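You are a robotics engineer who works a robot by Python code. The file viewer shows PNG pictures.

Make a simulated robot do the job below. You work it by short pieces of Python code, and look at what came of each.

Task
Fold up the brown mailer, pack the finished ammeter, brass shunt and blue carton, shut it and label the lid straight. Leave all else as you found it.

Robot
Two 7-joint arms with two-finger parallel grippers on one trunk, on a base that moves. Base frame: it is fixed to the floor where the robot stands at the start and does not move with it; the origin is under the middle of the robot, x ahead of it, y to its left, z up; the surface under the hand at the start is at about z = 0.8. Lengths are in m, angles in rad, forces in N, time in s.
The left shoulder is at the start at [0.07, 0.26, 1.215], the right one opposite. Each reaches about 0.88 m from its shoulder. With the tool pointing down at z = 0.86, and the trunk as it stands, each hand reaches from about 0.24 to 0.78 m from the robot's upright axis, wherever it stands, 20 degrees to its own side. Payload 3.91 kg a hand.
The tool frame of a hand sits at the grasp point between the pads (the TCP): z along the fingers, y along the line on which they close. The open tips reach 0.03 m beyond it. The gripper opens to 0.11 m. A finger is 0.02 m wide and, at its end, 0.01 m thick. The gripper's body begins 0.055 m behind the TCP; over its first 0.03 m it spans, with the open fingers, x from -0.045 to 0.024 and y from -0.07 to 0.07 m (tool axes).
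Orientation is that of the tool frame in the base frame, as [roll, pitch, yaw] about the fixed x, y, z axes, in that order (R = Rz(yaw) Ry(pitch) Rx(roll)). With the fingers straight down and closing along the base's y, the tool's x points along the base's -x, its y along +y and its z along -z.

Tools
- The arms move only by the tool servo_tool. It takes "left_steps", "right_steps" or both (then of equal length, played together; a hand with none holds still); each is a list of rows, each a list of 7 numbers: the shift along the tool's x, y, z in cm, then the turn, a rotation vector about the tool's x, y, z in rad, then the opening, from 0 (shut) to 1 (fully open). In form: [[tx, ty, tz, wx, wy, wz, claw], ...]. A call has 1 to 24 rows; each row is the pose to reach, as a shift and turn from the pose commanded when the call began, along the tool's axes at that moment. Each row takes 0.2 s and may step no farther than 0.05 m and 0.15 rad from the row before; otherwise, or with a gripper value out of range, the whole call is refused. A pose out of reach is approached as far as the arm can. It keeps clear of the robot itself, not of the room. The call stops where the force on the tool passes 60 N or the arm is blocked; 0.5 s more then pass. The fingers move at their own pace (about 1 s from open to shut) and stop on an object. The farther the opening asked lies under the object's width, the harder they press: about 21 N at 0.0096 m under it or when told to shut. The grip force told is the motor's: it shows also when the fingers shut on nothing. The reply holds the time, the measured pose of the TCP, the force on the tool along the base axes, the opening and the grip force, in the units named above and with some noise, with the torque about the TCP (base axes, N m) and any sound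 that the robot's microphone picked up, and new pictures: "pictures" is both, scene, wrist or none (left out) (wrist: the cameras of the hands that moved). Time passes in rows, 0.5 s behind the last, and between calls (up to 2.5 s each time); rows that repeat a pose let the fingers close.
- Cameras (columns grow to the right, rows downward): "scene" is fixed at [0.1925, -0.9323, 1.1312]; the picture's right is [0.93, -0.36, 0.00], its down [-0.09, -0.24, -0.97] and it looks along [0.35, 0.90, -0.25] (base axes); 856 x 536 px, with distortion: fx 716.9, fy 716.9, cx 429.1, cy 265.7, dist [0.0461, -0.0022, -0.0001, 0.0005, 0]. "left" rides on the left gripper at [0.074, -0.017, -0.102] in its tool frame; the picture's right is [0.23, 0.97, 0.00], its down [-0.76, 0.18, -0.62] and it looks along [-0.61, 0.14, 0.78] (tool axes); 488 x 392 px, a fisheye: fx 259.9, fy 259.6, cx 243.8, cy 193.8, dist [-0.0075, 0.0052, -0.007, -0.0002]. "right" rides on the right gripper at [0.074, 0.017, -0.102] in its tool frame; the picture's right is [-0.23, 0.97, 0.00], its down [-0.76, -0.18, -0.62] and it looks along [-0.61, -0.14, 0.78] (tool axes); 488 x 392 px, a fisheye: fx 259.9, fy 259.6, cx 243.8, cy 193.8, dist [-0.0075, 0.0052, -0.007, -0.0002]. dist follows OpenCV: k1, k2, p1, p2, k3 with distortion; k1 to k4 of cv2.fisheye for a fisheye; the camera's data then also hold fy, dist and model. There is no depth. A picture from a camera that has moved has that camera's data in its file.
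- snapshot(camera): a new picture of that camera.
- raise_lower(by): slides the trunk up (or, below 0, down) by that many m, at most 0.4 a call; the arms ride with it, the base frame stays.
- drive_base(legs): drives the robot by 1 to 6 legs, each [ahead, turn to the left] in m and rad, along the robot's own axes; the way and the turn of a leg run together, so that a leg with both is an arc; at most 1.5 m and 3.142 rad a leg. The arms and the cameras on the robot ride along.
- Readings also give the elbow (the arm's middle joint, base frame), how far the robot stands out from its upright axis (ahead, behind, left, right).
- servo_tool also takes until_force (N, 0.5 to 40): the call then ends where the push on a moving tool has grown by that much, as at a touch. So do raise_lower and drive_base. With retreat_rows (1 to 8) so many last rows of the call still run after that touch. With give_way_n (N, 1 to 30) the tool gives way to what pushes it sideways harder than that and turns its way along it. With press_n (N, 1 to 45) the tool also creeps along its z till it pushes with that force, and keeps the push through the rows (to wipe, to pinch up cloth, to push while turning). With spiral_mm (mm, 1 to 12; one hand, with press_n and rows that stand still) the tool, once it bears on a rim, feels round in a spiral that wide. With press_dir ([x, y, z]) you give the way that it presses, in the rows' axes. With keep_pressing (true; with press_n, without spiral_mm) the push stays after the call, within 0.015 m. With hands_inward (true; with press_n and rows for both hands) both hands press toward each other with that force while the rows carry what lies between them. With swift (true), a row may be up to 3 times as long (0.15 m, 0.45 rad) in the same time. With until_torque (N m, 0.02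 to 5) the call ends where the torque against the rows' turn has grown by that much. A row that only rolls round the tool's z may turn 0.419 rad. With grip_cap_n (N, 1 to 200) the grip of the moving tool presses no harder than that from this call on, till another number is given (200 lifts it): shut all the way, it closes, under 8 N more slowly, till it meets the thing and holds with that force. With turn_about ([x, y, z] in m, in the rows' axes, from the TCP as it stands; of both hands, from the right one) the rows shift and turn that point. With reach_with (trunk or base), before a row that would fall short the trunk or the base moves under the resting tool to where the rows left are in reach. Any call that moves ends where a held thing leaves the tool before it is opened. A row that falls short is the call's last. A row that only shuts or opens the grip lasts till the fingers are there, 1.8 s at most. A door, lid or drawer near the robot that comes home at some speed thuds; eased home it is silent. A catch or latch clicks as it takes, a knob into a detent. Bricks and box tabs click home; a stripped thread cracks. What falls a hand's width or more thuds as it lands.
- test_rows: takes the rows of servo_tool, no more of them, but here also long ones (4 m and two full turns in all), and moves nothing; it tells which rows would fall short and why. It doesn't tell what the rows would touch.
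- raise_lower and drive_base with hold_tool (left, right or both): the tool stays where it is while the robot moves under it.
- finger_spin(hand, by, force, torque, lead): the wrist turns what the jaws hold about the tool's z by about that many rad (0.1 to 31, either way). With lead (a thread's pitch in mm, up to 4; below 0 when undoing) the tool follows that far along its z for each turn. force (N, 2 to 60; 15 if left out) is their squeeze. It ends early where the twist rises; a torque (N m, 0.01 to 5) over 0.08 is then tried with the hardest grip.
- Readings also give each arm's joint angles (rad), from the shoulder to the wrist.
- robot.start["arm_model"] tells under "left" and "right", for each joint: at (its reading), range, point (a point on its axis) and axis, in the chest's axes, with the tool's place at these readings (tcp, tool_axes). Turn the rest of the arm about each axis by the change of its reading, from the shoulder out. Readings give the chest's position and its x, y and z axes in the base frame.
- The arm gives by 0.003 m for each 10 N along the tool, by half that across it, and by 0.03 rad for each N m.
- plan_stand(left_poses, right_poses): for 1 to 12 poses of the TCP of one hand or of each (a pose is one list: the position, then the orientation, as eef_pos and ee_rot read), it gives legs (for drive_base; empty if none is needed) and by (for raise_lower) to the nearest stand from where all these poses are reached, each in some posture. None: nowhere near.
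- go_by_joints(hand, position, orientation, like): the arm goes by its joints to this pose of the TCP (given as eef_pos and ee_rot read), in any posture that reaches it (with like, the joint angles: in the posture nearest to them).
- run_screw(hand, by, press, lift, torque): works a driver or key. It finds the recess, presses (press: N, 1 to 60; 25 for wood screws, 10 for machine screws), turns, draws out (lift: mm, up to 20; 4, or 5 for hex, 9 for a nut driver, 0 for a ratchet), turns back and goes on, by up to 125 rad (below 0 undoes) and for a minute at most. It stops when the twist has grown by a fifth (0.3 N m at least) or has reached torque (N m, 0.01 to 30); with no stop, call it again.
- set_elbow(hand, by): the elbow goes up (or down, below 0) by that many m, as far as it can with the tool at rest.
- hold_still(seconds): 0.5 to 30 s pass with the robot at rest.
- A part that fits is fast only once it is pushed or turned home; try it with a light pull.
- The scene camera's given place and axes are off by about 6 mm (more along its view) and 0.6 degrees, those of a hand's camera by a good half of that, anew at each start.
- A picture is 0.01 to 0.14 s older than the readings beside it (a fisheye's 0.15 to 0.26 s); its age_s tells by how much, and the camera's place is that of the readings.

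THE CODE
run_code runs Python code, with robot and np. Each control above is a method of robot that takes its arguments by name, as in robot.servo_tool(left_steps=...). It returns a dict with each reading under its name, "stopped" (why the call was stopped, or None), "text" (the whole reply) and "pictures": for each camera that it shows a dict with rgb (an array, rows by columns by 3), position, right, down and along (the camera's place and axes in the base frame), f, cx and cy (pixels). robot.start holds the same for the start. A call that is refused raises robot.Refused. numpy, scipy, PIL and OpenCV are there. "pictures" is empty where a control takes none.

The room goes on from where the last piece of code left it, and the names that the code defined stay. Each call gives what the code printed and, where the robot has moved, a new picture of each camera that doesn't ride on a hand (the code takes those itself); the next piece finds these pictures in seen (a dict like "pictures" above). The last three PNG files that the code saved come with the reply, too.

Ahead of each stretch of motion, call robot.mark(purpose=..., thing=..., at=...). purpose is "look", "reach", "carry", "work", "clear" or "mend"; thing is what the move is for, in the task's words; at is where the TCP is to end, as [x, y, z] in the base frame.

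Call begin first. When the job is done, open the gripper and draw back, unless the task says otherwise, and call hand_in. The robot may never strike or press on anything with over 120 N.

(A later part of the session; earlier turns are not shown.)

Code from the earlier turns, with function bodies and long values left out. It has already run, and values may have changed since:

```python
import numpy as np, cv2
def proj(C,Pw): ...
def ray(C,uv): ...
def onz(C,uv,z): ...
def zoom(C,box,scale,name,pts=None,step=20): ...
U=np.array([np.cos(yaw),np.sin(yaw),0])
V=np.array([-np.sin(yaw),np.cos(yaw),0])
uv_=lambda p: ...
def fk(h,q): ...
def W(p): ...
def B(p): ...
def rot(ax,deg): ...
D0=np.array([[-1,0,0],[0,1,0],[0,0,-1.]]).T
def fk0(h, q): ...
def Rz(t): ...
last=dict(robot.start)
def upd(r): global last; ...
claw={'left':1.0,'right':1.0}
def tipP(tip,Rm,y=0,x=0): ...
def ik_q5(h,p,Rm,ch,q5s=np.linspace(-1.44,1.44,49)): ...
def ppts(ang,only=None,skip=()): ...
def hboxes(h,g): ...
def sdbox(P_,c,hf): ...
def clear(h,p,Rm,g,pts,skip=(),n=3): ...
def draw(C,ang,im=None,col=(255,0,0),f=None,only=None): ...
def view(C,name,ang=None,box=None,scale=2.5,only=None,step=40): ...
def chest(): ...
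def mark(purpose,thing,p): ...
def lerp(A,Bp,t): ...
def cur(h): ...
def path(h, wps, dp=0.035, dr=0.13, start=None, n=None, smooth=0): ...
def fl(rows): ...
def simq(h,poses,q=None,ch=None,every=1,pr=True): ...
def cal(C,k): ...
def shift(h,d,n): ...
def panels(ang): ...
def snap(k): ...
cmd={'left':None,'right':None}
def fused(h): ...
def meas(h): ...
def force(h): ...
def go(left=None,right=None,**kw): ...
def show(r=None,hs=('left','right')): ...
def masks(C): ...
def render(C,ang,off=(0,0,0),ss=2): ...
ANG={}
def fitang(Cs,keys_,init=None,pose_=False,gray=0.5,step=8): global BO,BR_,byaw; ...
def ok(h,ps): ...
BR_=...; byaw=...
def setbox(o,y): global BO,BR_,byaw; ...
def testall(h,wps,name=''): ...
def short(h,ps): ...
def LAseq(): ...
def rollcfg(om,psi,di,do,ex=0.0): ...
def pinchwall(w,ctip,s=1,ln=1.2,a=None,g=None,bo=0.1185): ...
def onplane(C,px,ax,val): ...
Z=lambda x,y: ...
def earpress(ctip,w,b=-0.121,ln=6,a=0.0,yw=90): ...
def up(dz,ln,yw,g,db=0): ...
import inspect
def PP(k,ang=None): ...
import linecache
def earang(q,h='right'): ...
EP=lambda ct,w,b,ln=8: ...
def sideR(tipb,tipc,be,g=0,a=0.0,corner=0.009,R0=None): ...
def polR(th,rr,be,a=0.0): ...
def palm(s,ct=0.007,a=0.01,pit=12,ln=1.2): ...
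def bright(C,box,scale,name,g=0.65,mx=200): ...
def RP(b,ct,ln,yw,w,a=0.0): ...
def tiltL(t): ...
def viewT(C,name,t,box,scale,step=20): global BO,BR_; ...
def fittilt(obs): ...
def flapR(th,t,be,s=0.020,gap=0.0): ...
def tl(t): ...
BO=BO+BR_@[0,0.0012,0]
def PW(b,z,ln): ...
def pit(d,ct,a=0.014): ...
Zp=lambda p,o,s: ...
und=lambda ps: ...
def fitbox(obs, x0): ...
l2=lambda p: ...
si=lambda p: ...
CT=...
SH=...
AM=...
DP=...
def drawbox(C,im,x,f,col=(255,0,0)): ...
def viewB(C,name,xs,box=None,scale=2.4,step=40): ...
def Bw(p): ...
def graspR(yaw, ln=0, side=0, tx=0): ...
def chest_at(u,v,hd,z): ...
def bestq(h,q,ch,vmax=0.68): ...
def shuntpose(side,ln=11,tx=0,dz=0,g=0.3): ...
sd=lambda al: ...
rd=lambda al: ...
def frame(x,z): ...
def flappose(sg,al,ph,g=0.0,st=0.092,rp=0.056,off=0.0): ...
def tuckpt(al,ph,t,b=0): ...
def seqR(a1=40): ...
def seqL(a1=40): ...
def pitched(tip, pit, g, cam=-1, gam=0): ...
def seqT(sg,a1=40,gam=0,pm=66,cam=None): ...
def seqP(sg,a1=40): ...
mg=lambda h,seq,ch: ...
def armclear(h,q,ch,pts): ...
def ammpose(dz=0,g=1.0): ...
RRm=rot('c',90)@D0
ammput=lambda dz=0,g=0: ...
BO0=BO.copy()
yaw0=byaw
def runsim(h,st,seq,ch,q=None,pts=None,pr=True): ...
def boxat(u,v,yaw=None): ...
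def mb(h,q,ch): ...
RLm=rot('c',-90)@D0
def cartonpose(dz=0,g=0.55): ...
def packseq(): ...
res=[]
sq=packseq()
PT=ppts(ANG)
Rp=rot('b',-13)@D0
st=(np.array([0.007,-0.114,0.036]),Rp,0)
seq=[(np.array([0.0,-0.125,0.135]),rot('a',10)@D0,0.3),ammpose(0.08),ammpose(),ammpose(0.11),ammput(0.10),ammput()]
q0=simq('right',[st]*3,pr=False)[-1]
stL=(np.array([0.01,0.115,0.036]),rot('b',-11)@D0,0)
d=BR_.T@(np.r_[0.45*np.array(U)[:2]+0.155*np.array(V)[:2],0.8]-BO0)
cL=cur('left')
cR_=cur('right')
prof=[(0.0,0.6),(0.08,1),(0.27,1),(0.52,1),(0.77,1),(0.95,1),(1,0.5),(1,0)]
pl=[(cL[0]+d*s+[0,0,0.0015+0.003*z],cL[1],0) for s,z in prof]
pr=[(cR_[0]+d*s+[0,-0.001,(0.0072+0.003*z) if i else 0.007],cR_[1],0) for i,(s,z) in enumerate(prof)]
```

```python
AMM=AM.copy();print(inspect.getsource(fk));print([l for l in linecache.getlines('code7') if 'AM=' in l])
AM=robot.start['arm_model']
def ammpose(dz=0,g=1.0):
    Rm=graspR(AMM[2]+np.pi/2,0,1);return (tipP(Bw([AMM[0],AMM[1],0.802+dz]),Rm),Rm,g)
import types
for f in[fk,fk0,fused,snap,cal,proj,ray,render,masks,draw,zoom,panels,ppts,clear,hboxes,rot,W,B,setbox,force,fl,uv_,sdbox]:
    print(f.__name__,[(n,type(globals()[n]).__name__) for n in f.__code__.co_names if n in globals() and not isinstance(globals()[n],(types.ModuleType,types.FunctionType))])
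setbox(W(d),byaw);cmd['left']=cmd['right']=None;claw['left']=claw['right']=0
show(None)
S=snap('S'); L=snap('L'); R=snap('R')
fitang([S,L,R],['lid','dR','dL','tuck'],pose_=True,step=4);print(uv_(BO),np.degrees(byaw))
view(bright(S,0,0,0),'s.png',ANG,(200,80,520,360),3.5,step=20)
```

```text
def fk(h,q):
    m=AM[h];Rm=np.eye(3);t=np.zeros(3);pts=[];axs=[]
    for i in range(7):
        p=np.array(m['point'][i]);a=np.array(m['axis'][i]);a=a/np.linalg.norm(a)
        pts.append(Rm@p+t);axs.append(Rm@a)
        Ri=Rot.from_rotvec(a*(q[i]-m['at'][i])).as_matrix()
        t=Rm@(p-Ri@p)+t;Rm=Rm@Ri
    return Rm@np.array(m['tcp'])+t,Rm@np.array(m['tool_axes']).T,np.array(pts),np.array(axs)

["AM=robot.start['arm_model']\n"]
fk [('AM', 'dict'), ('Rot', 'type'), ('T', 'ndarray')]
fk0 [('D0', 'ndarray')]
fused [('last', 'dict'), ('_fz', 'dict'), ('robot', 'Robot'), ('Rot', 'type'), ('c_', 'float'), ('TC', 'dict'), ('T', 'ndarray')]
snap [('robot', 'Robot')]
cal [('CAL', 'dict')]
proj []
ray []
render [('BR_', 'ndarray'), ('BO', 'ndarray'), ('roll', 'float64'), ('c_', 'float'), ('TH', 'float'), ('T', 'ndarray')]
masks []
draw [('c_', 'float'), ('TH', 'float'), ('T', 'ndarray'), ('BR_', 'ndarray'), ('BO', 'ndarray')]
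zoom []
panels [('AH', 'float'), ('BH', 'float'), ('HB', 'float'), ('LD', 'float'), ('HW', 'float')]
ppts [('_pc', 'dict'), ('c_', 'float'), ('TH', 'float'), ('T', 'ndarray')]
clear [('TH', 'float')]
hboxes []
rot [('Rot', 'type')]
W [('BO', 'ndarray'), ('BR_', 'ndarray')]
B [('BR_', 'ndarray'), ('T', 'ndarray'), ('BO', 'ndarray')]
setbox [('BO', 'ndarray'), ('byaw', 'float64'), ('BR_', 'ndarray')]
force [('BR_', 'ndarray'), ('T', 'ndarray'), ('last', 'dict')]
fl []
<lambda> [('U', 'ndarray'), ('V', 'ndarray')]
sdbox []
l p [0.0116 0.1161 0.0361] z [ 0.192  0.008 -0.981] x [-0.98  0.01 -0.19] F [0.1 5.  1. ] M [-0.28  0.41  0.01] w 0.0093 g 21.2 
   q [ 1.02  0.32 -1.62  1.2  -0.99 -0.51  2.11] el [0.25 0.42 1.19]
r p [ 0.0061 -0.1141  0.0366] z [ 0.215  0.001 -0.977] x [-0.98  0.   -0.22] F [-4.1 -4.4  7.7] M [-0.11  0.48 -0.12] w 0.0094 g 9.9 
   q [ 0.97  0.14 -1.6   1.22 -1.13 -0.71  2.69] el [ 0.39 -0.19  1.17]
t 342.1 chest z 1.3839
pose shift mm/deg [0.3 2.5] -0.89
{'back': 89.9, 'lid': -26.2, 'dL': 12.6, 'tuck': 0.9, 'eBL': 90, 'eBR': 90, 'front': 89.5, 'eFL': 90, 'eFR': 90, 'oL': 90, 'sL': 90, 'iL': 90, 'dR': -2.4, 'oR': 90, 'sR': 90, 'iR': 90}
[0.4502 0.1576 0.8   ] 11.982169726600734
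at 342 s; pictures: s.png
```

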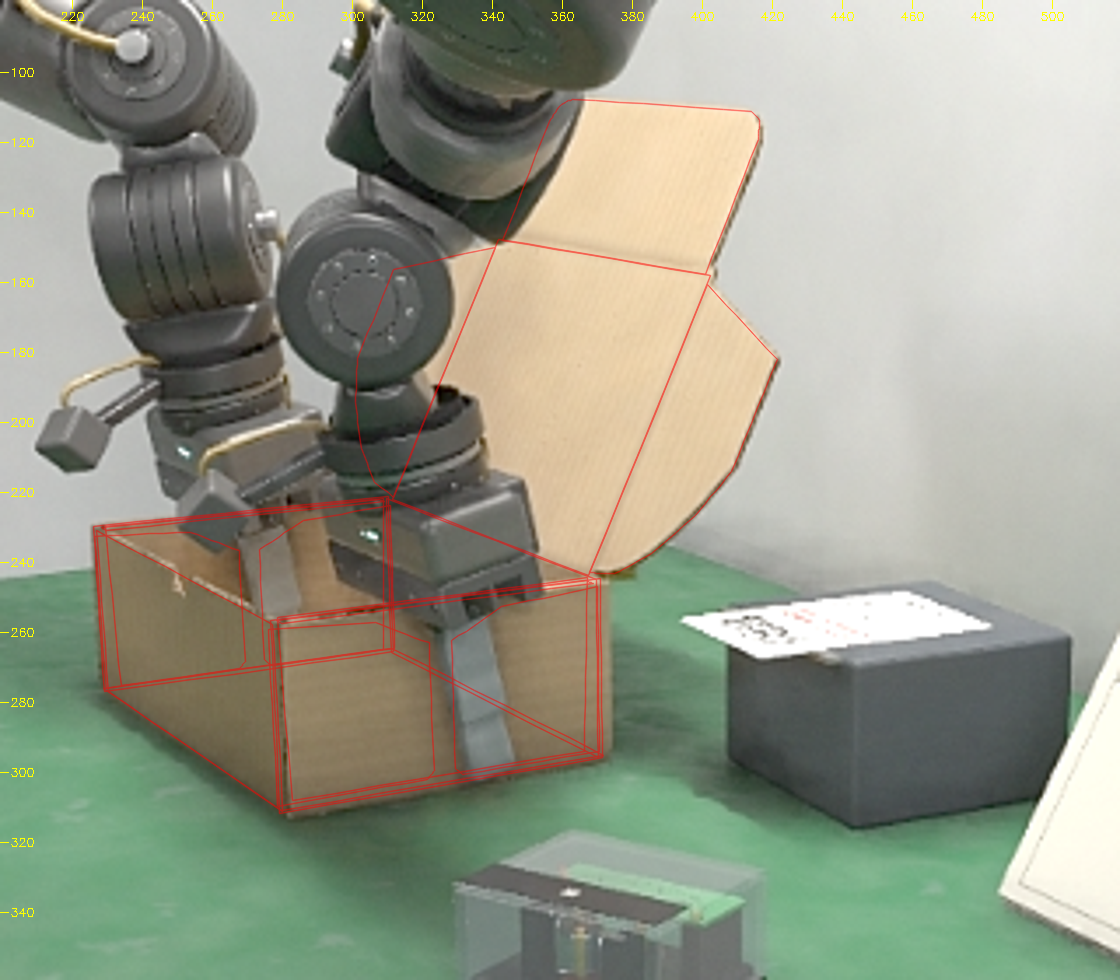

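```python
bc=(meas('left')[0][1]+meas('right')[0][1])/2;setbox(W(np.array([0,bc,0])),byaw);PT=ppts(ANG)
cL=cur('left');cR_=cur('right')
up=lambda c,dz,g,ln=0,db=0:(c[0]+[-0.1*dz,db,dz],rot('a',ln)@c[1],g)
viaL=(np.array([-0.02,0.24,0.145]),shuntpose(1)[1],0.32)
pl=[up(cL,0.001,0.2),up(cL,0.004,0.27)]+path('left',[up(cL,0.06,0.28),(cL[0]+[-0.012,0.005,0.112],rot('c',-8)@cL[1],0.3),viaL],start=up(cL,0.004,0.27),dp=0.03,dr=0.135,smooth=1)
pr=[up(cR_,0.002,0.2),up(cR_,0.005,0.27)]+path('right',[up(cR_,0.06,0.3,2),up(cR_,0.115,0.35,7,-0.012),(ammpose(0.11)[0]+[0.0,0.06,0],ammpose()[1],0.9),ammpose(0.065)],start=up(cR_,0.005,0.27),dp=0.036,dr=0.135,smooth=1)
print(len(pl),len(pr),[clear('left',*q,PT,n=1)[0][0] for q in pl],[clear('right',*q,PT,n=1)[0][0] for q in pr])
simq('left',pl,every=6);simq('right',pr,every=6)
if ok('left',pl) and ok('right',pr):
    mark('reach','finished ammeter',pr[-1][0]);r=go(left=pl,right=pr+[pr[-1]]*2,grip_cap_n=200);show(r)
    S=snap('S'); L=snap('L'); R=snap('R')
    viewB(R,'r.png',[AMM,DP]);view(L,'l.png',ANG,None,2.2)
```

```text
19 12 [-0.0002, 0.0027, 0.008, 0.0076, 0.0097, 0.0189, 0.0215, 0.0248, 0.0306, 0.0332, 0.038, 0.0449, 0.0535, 0.0632, 0.0706, 0.0728, 0.0761, 0.0803, 0.0855] [0.0005, 0.0035, 0.0087, 0.0087, 0.024, 0.0354, 0.0518, 0.0743, 0.1008, 0.1291, 0.1538, 0.1769]
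   5 e0.000 [ 1.17  0.44 -1.56  1.53 -1.24 -0.49  2.19] el [0.25 0.47 1.25]
   11 e0.000 [ 1.25  0.58 -1.67  1.6  -1.12 -0.39  1.36] el [0.23 0.51 1.28]
   17 e0.000 [ 1.32  0.68 -1.81  1.6  -0.99 -0.28  0.5 ] el [0.21 0.54 1.3 ]
   18 e0.000 [ 1.34  0.69 -1.84  1.59 -0.98 -0.26  0.36] el [0.21 0.54 1.3 ]
   5 e0.000 [ 1.08  0.36 -1.47  1.75 -1.45 -0.62  2.95] el [ 0.42 -0.27  1.22]
   11 e0.000 [ 0.99  0.8  -1.55  1.87 -1.29 -0.5   2.3 ] el [ 0.37 -0.43  1.23]
  > stops so far: 2, the hardest at 108 N
l p [-0.0215  0.2387  0.146 ] z [ 0.188 -0.051 -0.981] x [0.29 0.96 0.01] F [ 0.3 -0.2  0. ] M [-0.01 -0.02 -0.03] w 0.0351 g 0.0 
   q [ 1.34  0.69 -1.85  1.61 -0.96 -0.27  0.37] el [0.21 0.55 1.31]
r p [-0.0555 -0.3644  0.0938] z [ 0.011  0.001 -1.   ] x [-0.9  -0.44 -0.01] F [0.7 0.5 0.3] M [-0.03  0.03  0.04] w 0.1098 g 0.1 
   q [ 1.16  0.78 -1.85  1.89 -1.1  -0.46  2.34] el [ 0.4  -0.42  1.27]
t 347.5 chest z 1.3871
at 348 s; pictures: scene, r.png, l.png
```

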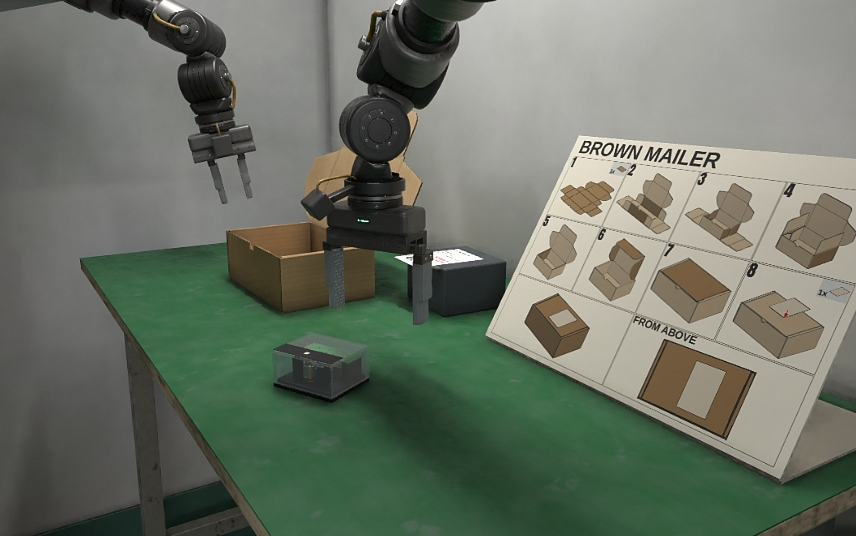

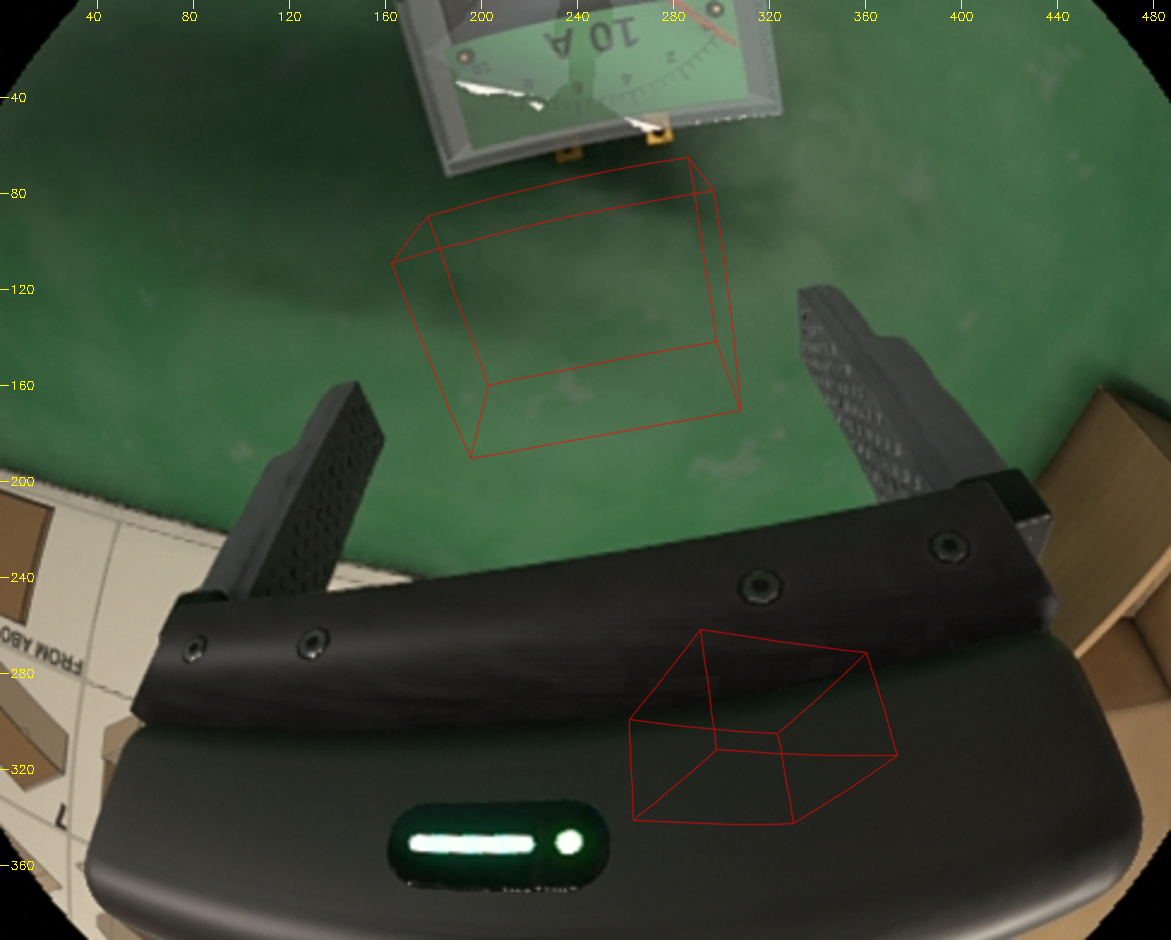

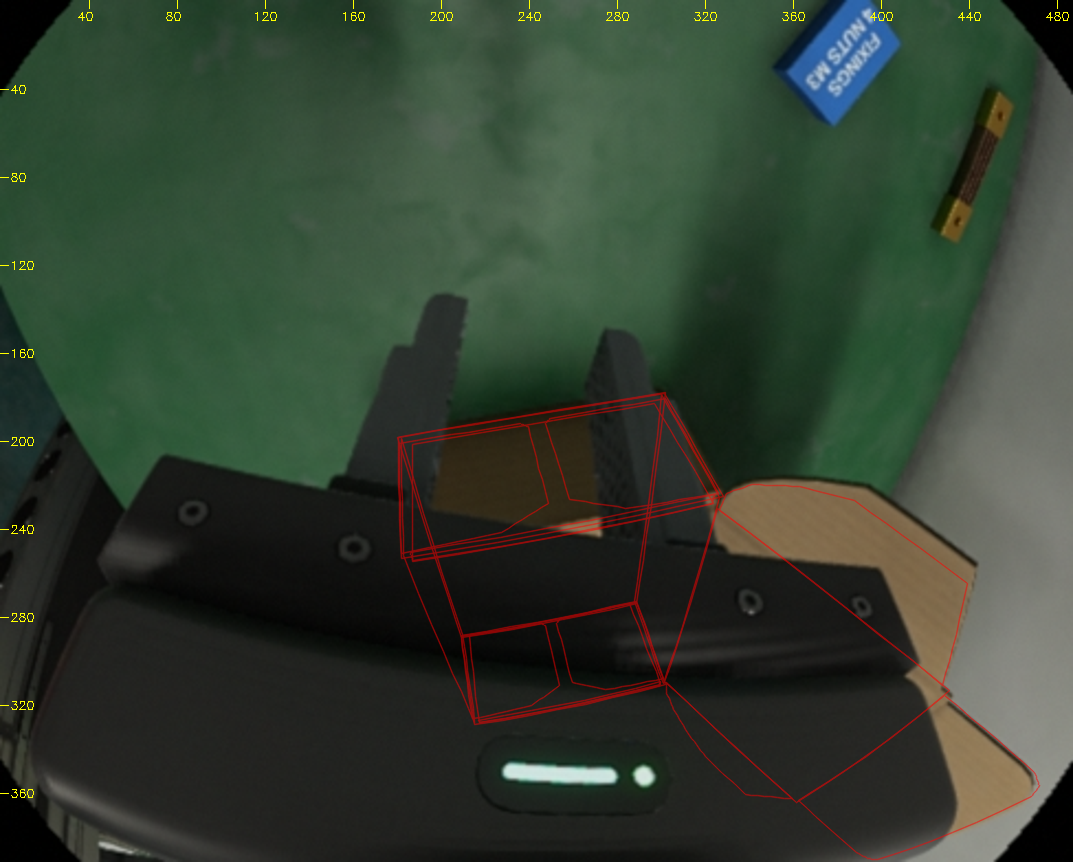

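```python
print(r['text'][-400:])
def avg(k,n=6):
    Cs=[snap(k) for _ in range(n)];C=dict(Cs[0]);C['rgb']=np.mean([x['rgb'].astype(float) for x in Cs],0).round().astype(np.uint8);return C
S=avg('S');R=avg('R')
view(S,'s.png',None,(260,320,390,415),8,step=10);view(R,'r.png',None,(150,0,340,90),6,step=10)
```

```text
about the tool's z of: [3.665, -2.793]
right joints allow a turn about the tool's z of: [0.698, -5.411]
trunk travel left (down, up): [-0.893, 0.047]
robot x, y, heading: [-0.0412, -0.0127, 0.401]
stands out: [0.592, 0.284, 0.557, 0.581]
chest position: [-0.0417, -0.0141, 1.3871]
chest axes: [[0.9204, 0.391, -0.0001], [-0.391, 0.9204, 0.0], [0.0001, 0.0, 1.0]]
stops so far: 2, the hardest at 108 N
at 348 s; pictures: s.png, r.png
```

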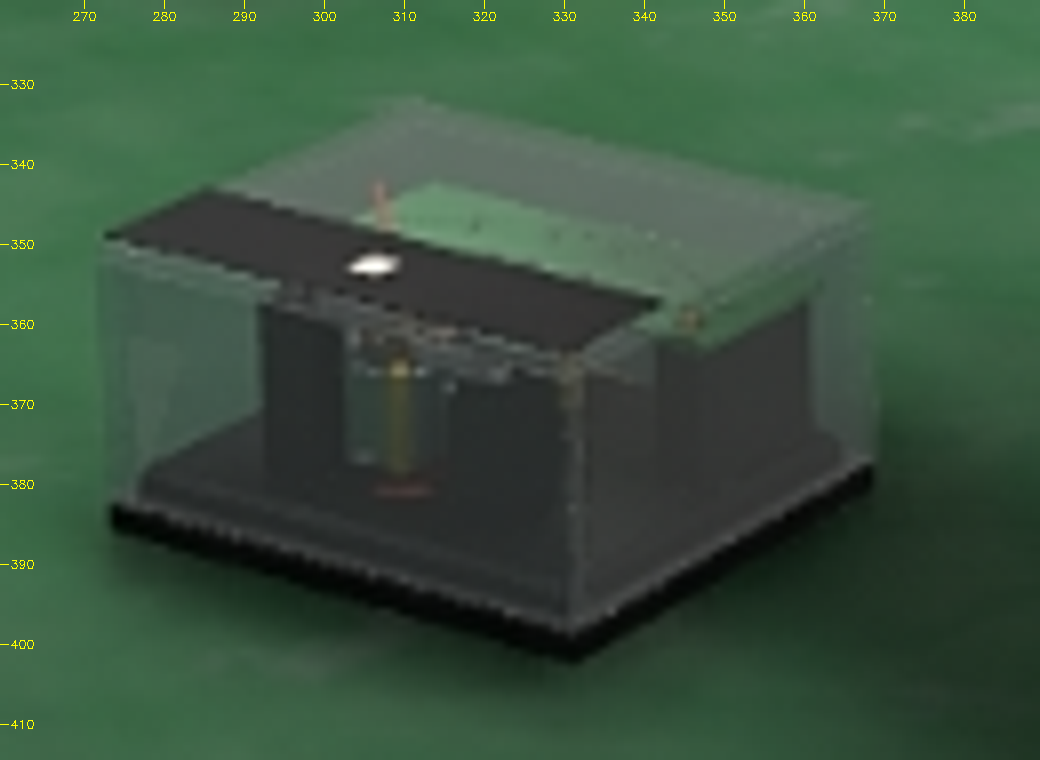

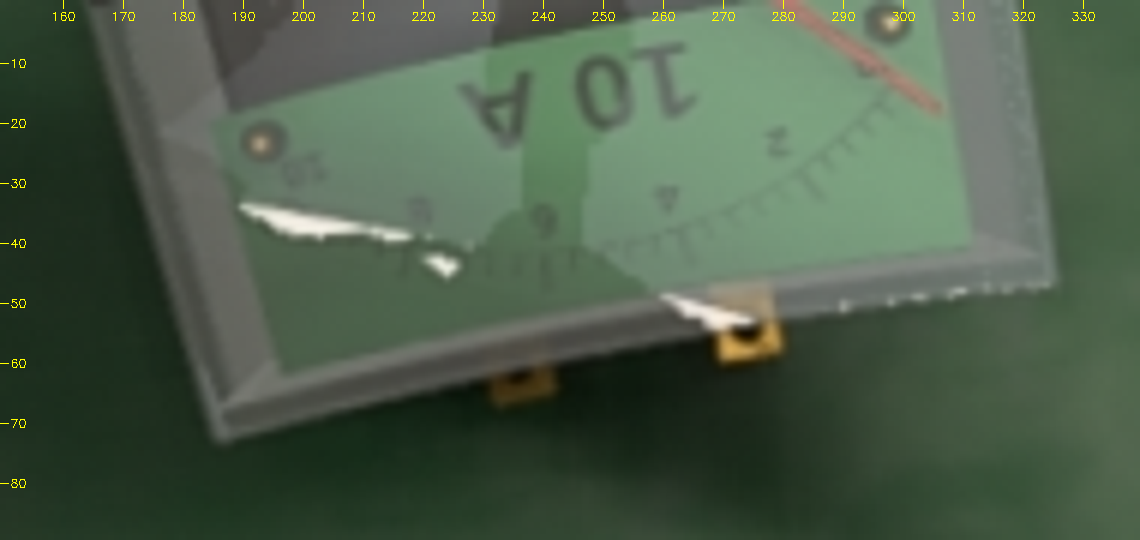

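```python
s8=lambda p:Zp(p,(260,320),8);r6=lambda p:Zp(p,(150,0),6)
old=AMM.copy()
AMM=fitbox([(S,(-1,1,0),s8((109,531))),(S,(-1,-1,0),s8((575,665))),(S,(1,-1,0),s8((875,488))),(S,(-1,1,1),s8((97,237))),(S,(-1,-1,1),s8((575,357))),(S,(1,-1,1),s8((875,203))),(S,(1,1,1),s8((398,90))),(R,(1,-1,1),r6((216,445))),(R,(1,1,1),r6((1059,285)))],AMM)
print('moved',(AMM-old)[:3].round(3))
for p in[(522,400),(752,357)]: print('terminal',(Rz(-AMM[2])@(onz(R,r6(p),0.805)-[AMM[0],AMM[1],0.8])).round(4))
cmd['right']=None
def ammpose(dz=0,g=1.0,ln=0):
    Rm=graspR(AMM[2]+np.pi/2,0,1);return (tipP(Bw([AMM[0],AMM[1],0.802+dz]),Rm),Rm,g)
seq=[ammpose(0.055),ammpose(),ammpose(0.11),ammput(0.10),ammput()]
runsim('right',cur('right'),seq,chest(),None,PT);testall('right',seq)
```

```text
[ 0.3644 -0.1721  0.6739  0.0632  0.0836  0.0429] yaw 38.6 uv [ 0.33  -0.231  0.8  ] res [-0.6 -0.9  0.5 -1.3 -2.8  0.4 -0.8 -0.  -0.5 -0.4 -3.3  0.7 -1.5  1.9
 -1.9  3.3 -1.1  0.6]
moved [-0.076 -0.035  0.01 ]
terminal [ 0.0406 -0.0131  0.005 ]
terminal [0.0411 0.0146 0.005 ]
   0 e0.000 m0.38 [ 1.07  0.85 -1.9   2.09 -1.07 -0.63  2.43] elv-0.43 (0.227, 'wr2') (0.1819, 'fin+', 'oR')
   1 e0.000 m0.45 [ 0.96  0.82 -1.91  1.92 -0.91 -0.64  2.25] elv-0.44 (0.235, 'wr2') (0.2019, 'body', 'oR')
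   2 e0.000 m0.24 [ 1.19  0.87 -1.89  2.25 -1.23 -0.57  2.62] elv-0.44 (0.241, 'wr2') (0.2029, 'body', 'oR')
   3 e0.000 m0.19 [ 1.34 -0.04 -1.91  1.22 -1.19 -0.11  1.47] elv-0.12 (0.101, 'wr2') (0.0192, 'tip-', 'iR')
   4 e0.000 m0.27 [ 1.16 -0.13 -2.03  0.89 -1.01 -0.08  1.28] elv-0.09 (0.05, 'wr2') (0.002, 'tip+', 'base')
 every row is in reach
at 348 s; pictures: scene
```

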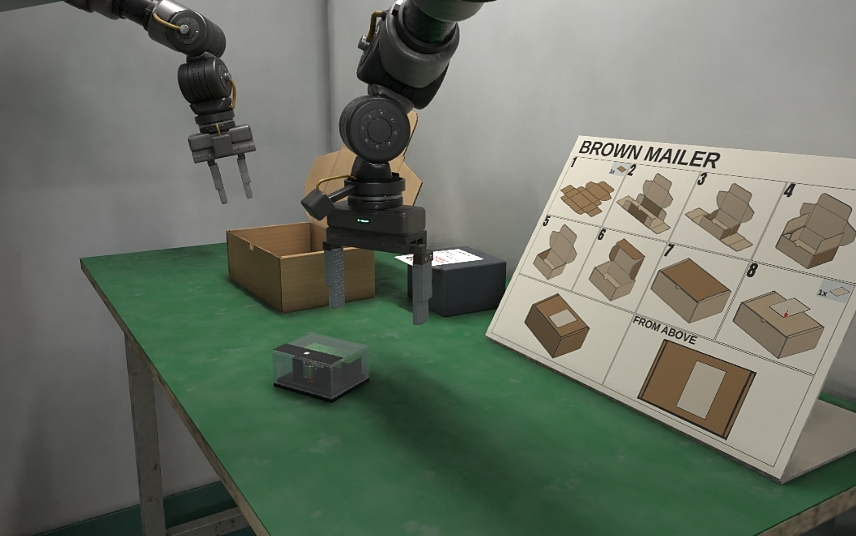

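```python
g0=ammpose(0.0005)
ps=path('right',[(ammpose(0.035)[0]+0.012*-g0[1][:,0],g0[1],1.0),ammpose(0.012),g0],dp=0.02,smooth=1)
if ok('right',ps):
    mark('reach','finished ammeter',ps[-1][0]);r=go(right=ps+[ps[-1]]*2);show(r,['right'])
    S=snap('S');R=avg('R',3);viewB(R,'r.png',[AMM]);viewB(S,'s.png',[AMM],(230,250,420,420),5,10)
```

```text
> stops so far: 2, the hardest at 108 N
r p [-0.1365 -0.3815  0.0332] z [-0.002 -0.002 -1.   ] x [-0.9  -0.44  0.  ] F [0.7 0.4 0.1] M [-0.02 -0.01 -0.01] w 0.1098 g 0.0 
   q [ 0.96  0.82 -1.91  1.93 -0.92 -0.64  2.28] el [ 0.36 -0.44  1.22]
t 349.2 chest z 1.3842
at 349 s; pictures: scene, r.png, s.png
```

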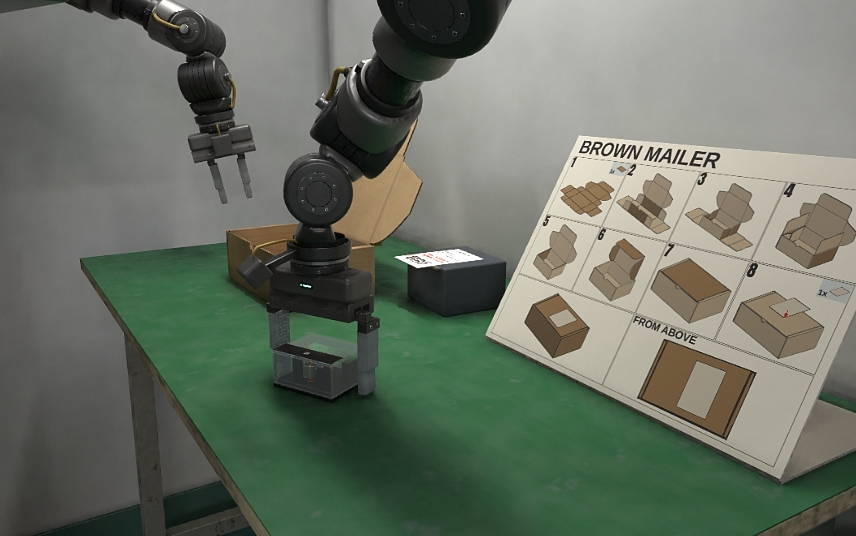

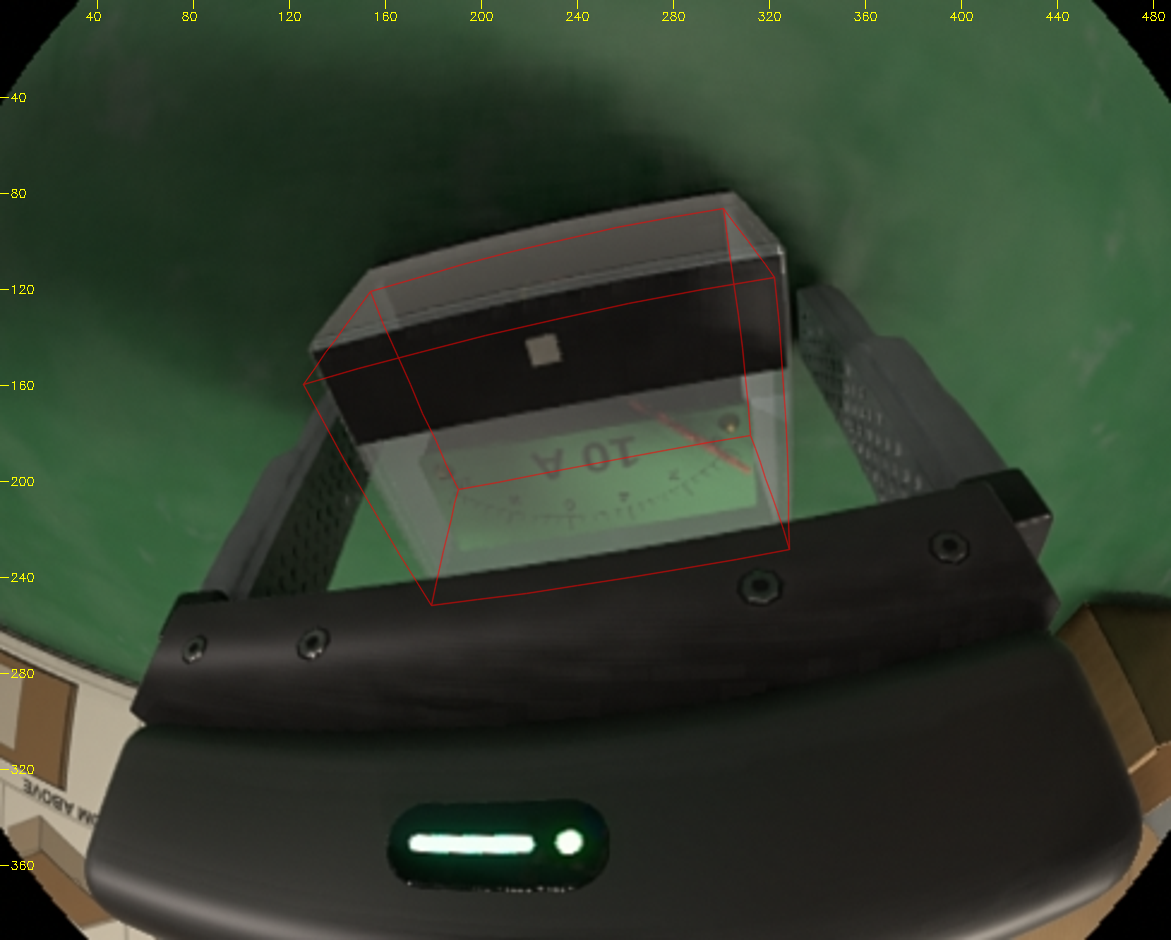

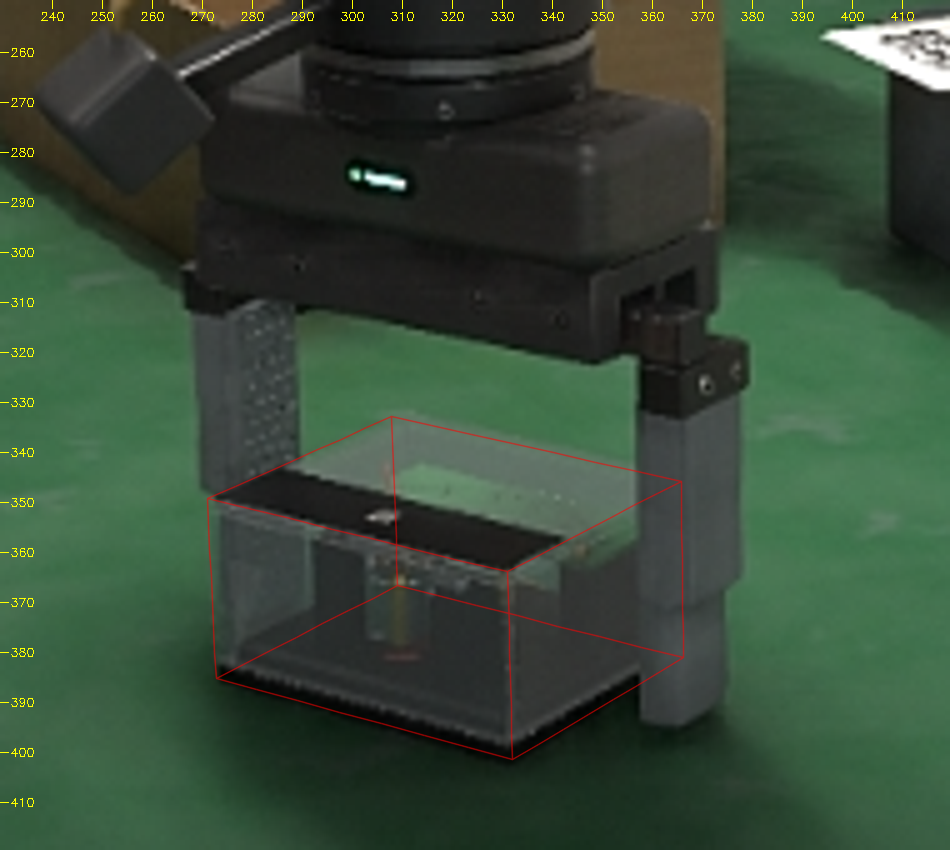

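```python
c=cur('right');g1=(c[0]+c[1]@[0.002,0.001,0.001],c[1],0.0)
mark('reach','finished ammeter',g1[0]);r=go(right=[(g1[0],g1[1],0.85),g1,g1],grip_cap_n=15);show(r,['right'])
w=last['right_width']
if 0.075<w<0.09:
    hov=ammput(0.098)
    ps=path('right',[(g1[0]+[0,0,0.05],g1[1],0),(g1[0]+[0.02,0.05,0.112],lerp(g1,hov,0.15)[1],0),(hov[0]+[-0.025,-0.06,0.008],lerp(g1,hov,0.85)[1],0),hov],dp=0.03,dr=0.12,smooth=1)
    ps=[(g1[0]+[0,0,0.008],g1[1],0)]+ps
    def heldpts(q,hx,hy,z0,z1): return np.array([q[0]+q[1]@[x,y,z] for x in np.linspace(*hx,6) for y in np.linspace(*hy,6) for z in(z0,z1)])
    Q=np.vstack(list(PT.values()))
    from scipy.spatial import cKDTree
    tr=cKDTree(Q);print(len(ps),[round(min(tr.query(heldpts(q,(-.046,.035),(-.042,.042),-.011,.032))[0].min(),clear('right',*q,PT,n=1)[0][0]),3) for q in ps])
    if ok('right',ps):
        mark('carry','finished ammeter',ammput()[0]);r=go(right=ps+[ps[-1]]*2);show(r,['right'])
        S=snap('S');R=avg('R',3);L=snap('L');view(R,'r.png',ANG,None,2.2);view(S,'s.png',ANG,(200,80,520,360),3.5,step=20)
```

```text
> stops so far: 2, the hardest at 108 N
r p [-0.1378 -0.3814  0.0317] z [-0.002 -0.    -1.   ] x [-0.89 -0.45  0.  ] F [-0.3  0.3  1. ] M [0.03 0.01 0.  ] w 0.0843 g 12.6 
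   q [ 0.96  0.82 -1.91  1.93 -0.92 -0.65  2.27] el [ 0.36 -0.44  1.21]
t 350.9 chest z 1.3841
16 [0.203, 0.205, np.float64(0.202), np.float64(0.186), np.float64(0.167), np.float64(0.141), np.float64(0.116), np.float64(0.091), np.float64(0.067), np.float64(0.045), np.float64(0.028), np.float64(0.024), np.float64(0.023), np.float64(0.022), np.float64(0.019), np.float64(0.022)]
  > stops so far: 2, the hardest at 108 N
r p [ 0.004  -0.0607  0.1338] z [-0.002  0.004 -1.   ] x [-0. -1. -0.] F [-0.3  0.7 -1.6] M [ 0.03  0.03 -0.04] w 0.0843 g 12.5 
   q [ 1.37 -0.04 -1.96  1.24 -1.15 -0.07  1.5 ] el [ 0.43 -0.12  1.3 ]
t 354.8 chest z 1.384
at 355 s; pictures: scene, r.png, s.png
```

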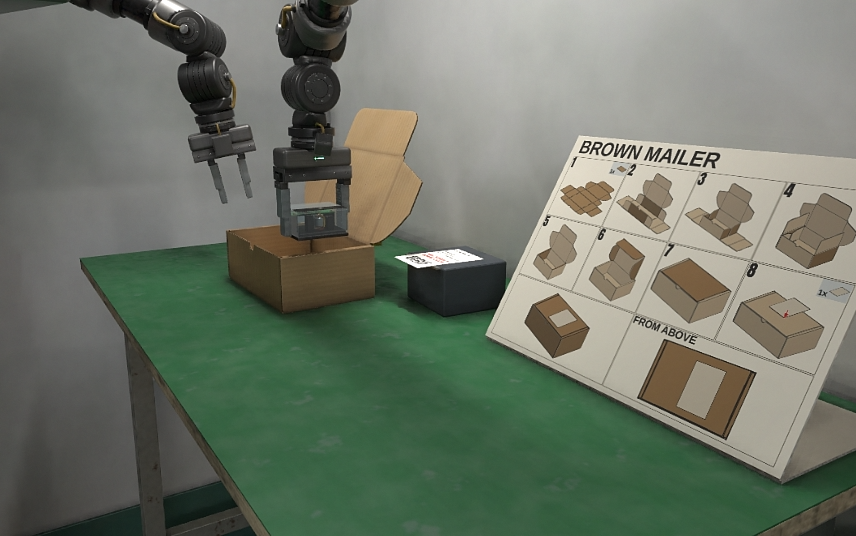

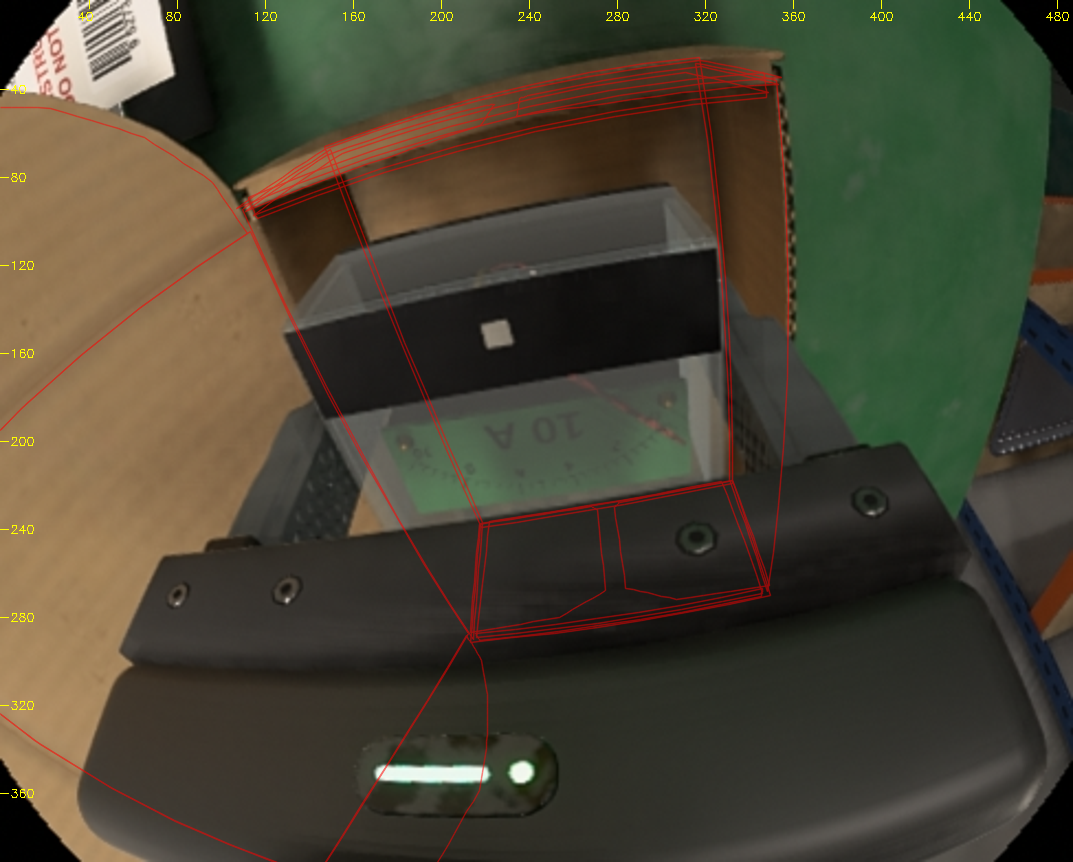

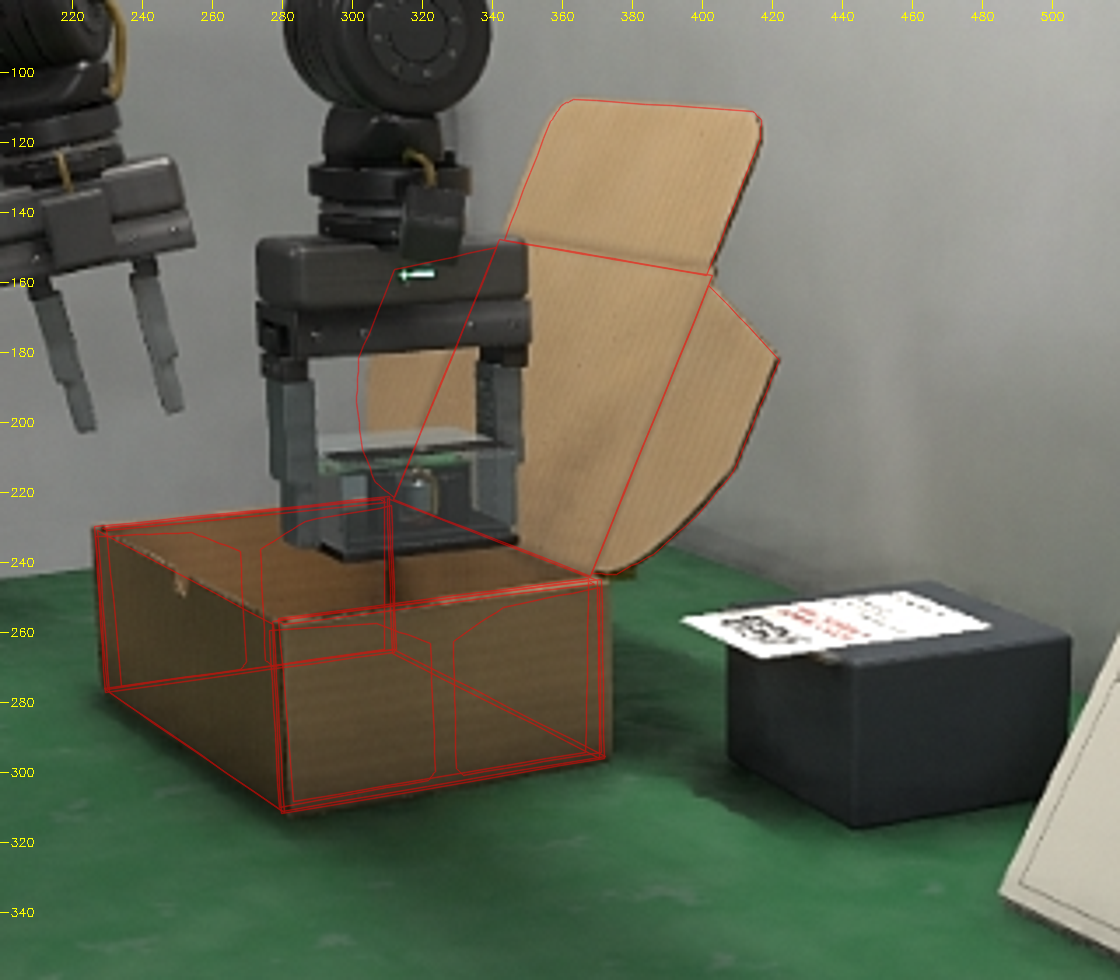

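```python
ANG['dL']=8
setbox(W(np.array([0,-0.0035,0])),byaw);PT=ppts(ANG);view(R,'r.png',ANG,(80,0,400,200),3.3)
ammput=lambda dz=0,g=0:(tipP([0.001,-0.060,0.0047+dz],RRm),RRm,g)
ps=path('right',[ammput(0.008)],dp=0.025)
ps2=[ammput(0.003),ammput(-0.001),ammput(-0.003)]
print(clear('right',*ammput(0,0.92),PT,n=3))
if ok('right',ps+ps2):
    mark('carry','finished ammeter',ammput()[0]);r=go(right=ps);show(r,['right'])
    if r['stopped'] is None:
        r=go(right=ps2,until_force=4);show(r,['right'])
        S=snap('S');R=avg('R',3);view(R,'r2.png',ANG,None,2.2)
```

```text
[(0.0017, 'tip+', 'base'), (0.0017, 'tip-', 'base'), (0.0067, 'body', 'back')]
  > stops so far: 2, the hardest at 108 N
r p [ 0.0021 -0.0598  0.0422] z [ 0.002 -0.004 -1.   ] x [ 0.01 -1.    0.  ] F [ 0.4  1.  -1.6] M [0.03 0.03 0.01] w 0.0843 g 12.9 
   q [ 1.2  -0.12 -2.05  0.96 -1.02 -0.08  1.33] el [ 0.4  -0.1   1.23]
t 356.3 chest z 1.3842
  > stops so far: 2, the hardest at 108 N
  > stopped in row 3 (right hand): the force on the tool changed by as much as was asked; the commanded pose now lies on the row's line, as far along as the tool got
r p [ 0.0015 -0.0597  0.0357] z [ 0.001 -0.004 -1.   ] x [-0. -1.  0.] F [-0.2 -0.1 -0.4] M [-0.03  0.05  0.04] w 0.0843 g 12.4 
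   q [ 1.18 -0.12 -2.05  0.93 -1.01 -0.08  1.32] el [ 0.4  -0.1   1.23]
t 357.5 chest z 1.3842
at 357 s; pictures: scene, r.png, r2.png
```

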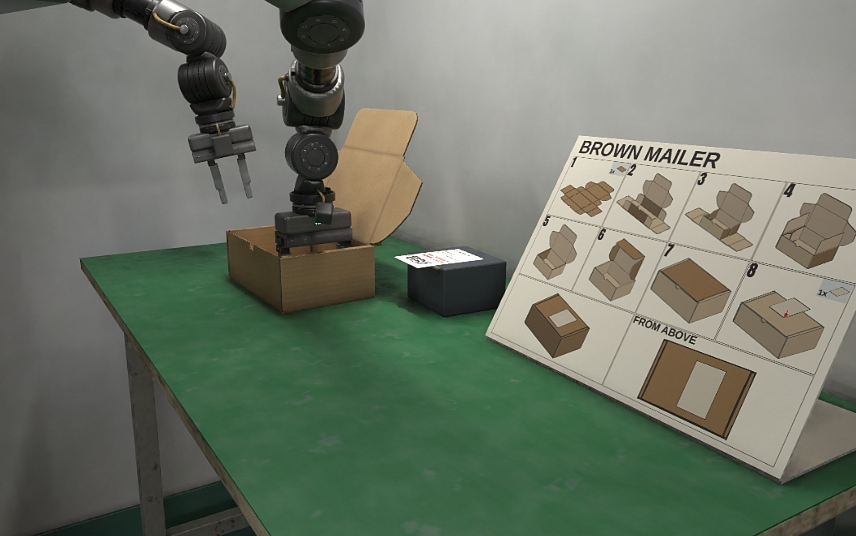

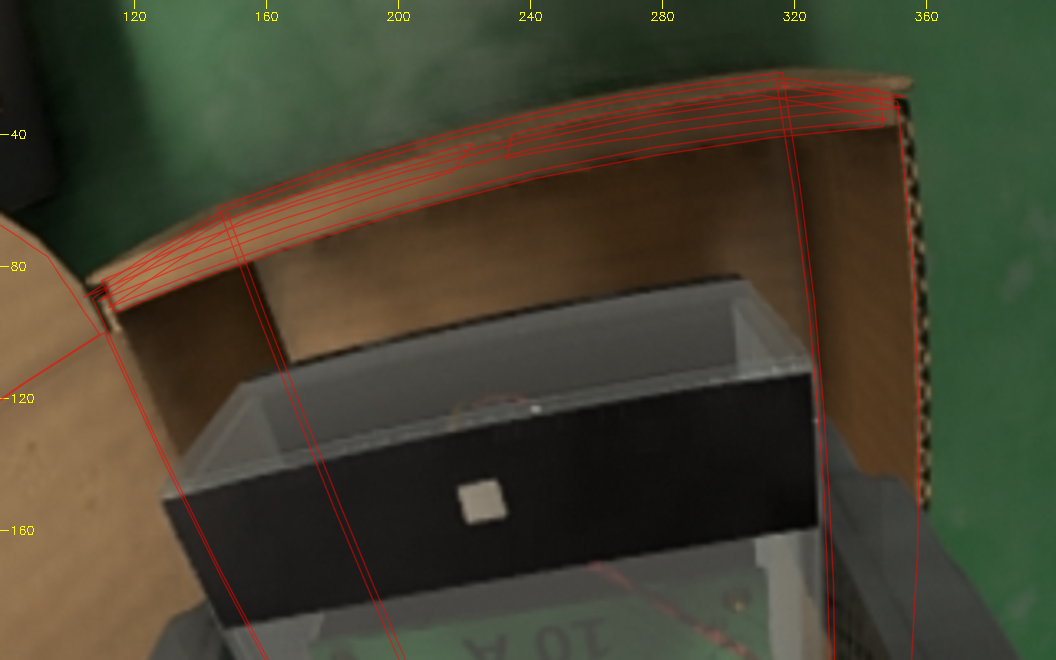

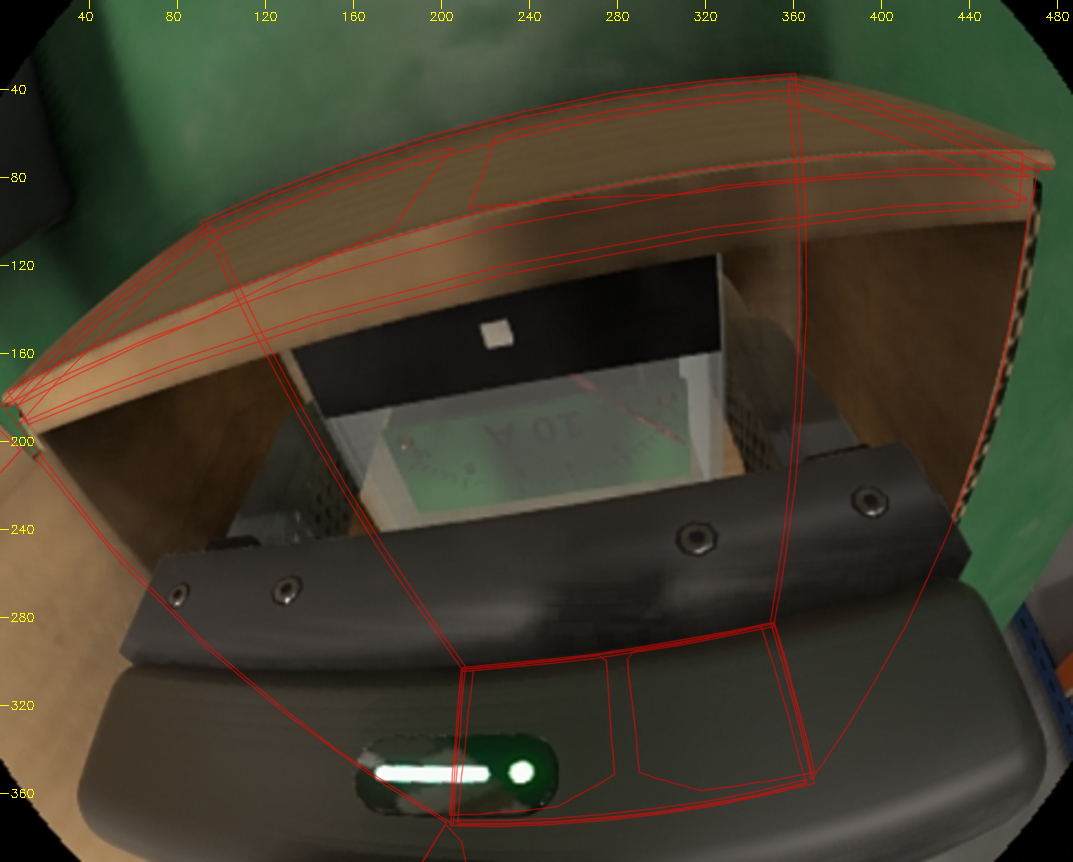

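```python
cmd['right']=None;c=cur('right')
park=(np.array([-0.05,-0.17,0.235]),rot('a',8)@RRm,0.55)
ps=[(c[0],c[1],0.88),(c[0]+[0,0,0.003],c[1],0.9)]
ps+=path('right',[(c[0]+[0,0,0.06],c[1],0.9),(c[0]+[-0.003,-0.003,0.115],c[1],0.88),park],start=ps[-1],dp=0.034,smooth=1)
print([clear('right',*q,PT,n=1)[0][0] for q in ps])
if ok('right',ps):
    mark('clear','finished ammeter',ps[-1][0]);r=go(right=ps,grip_cap_n=200);show(r,['right'])
    mark('reach','brass shunt',cur('left')[0])
    r=upd(robot.drive_base(legs=[[0.038,-0.435]],hold_tool='left'));cmd['left']=cmd['right']=None;show(r);print(last['robot x, y, heading'])
    if r['stopped'] is None:
        r=upd(robot.raise_lower(by=-0.068,hold_tool='left'));show(r)
    S=snap('S');R=snap('R');L=avg('L',3)
    viewB(L,'l.png',[CT,SH]);view(R,'r.png',ANG,None,2.2)
```

```text
[0.0026, 0.0056, 0.0088, 0.0155, 0.0242, 0.0449, 0.0626, 0.0816, 0.1025, 0.1261]
  > stops so far: 2, the hardest at 108 N
r p [-0.0506 -0.1708  0.2345] z [ 0.004  0.145 -0.989] x [-0.   -0.99 -0.15] F [ 0.9 -0.5  0.4] M [ 0.02 -0.01  0.05] w 0.06 g 0.1 
   q [ 1.48  0.41 -1.78  2.02 -1.24 -0.21  1.77] el [ 0.46 -0.28  1.34]
t 360.2 chest z 1.3843
  > stops so far: 2, the hardest at 108 N
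l p [-0.0228  0.2437  0.1458] z [ 0.192 -0.052 -0.98 ] x [0.29 0.96 0.01] F [ 0.2  0.4 -0.1] M [ 0.02 -0.    0.  ] w 0.0351 g 0.1 
   q [ 1.2   1.4  -1.92  2.08 -0.75 -0.48  0.43] el [0.27 0.58 1.34]
r p [-0.0666 -0.3552  0.2337] z [ 0.059  0.13  -0.99 ] x [-0.42 -0.9  -0.14] F [-0.1  0.8  0.4] M [ 0.02 -0.02  0.03] w 0.06 g 0.0 
   q [ 1.49  0.4  -1.79  2.01 -1.23 -0.2   1.77] el [ 0.34 -0.47  1.35]
t 364.7 chest z 1.3836
[-0.0024, -0.0048, -0.031]
  > stops so far: 2, the hardest at 108 N
l p [-0.0231  0.2437  0.1457] z [ 0.192 -0.052 -0.98 ] x [0.29 0.96 0.01] F [-0.2  0.5 -0.8] M [ 0.01  0.01 -0.02] w 0.0351 g 0.1 
   q [ 1.39  1.49 -1.86  2.22 -1.02 -0.4   0.57] el [0.25 0.59 1.3 ]
r p [-0.0683 -0.3553  0.1658] z [ 0.061  0.13  -0.99 ] x [-0.42 -0.9  -0.14] F [ 0.2 -1.   0.7] M [ 0.01 -0.02  0.  ] w 0.06 g 0.0 
   q [ 1.49  0.4  -1.79  2.02 -1.23 -0.2   1.77] el [ 0.34 -0.46  1.28]
t 366.6 chest z 1.314
at 367 s; pictures: scene, l.png, r.png
```

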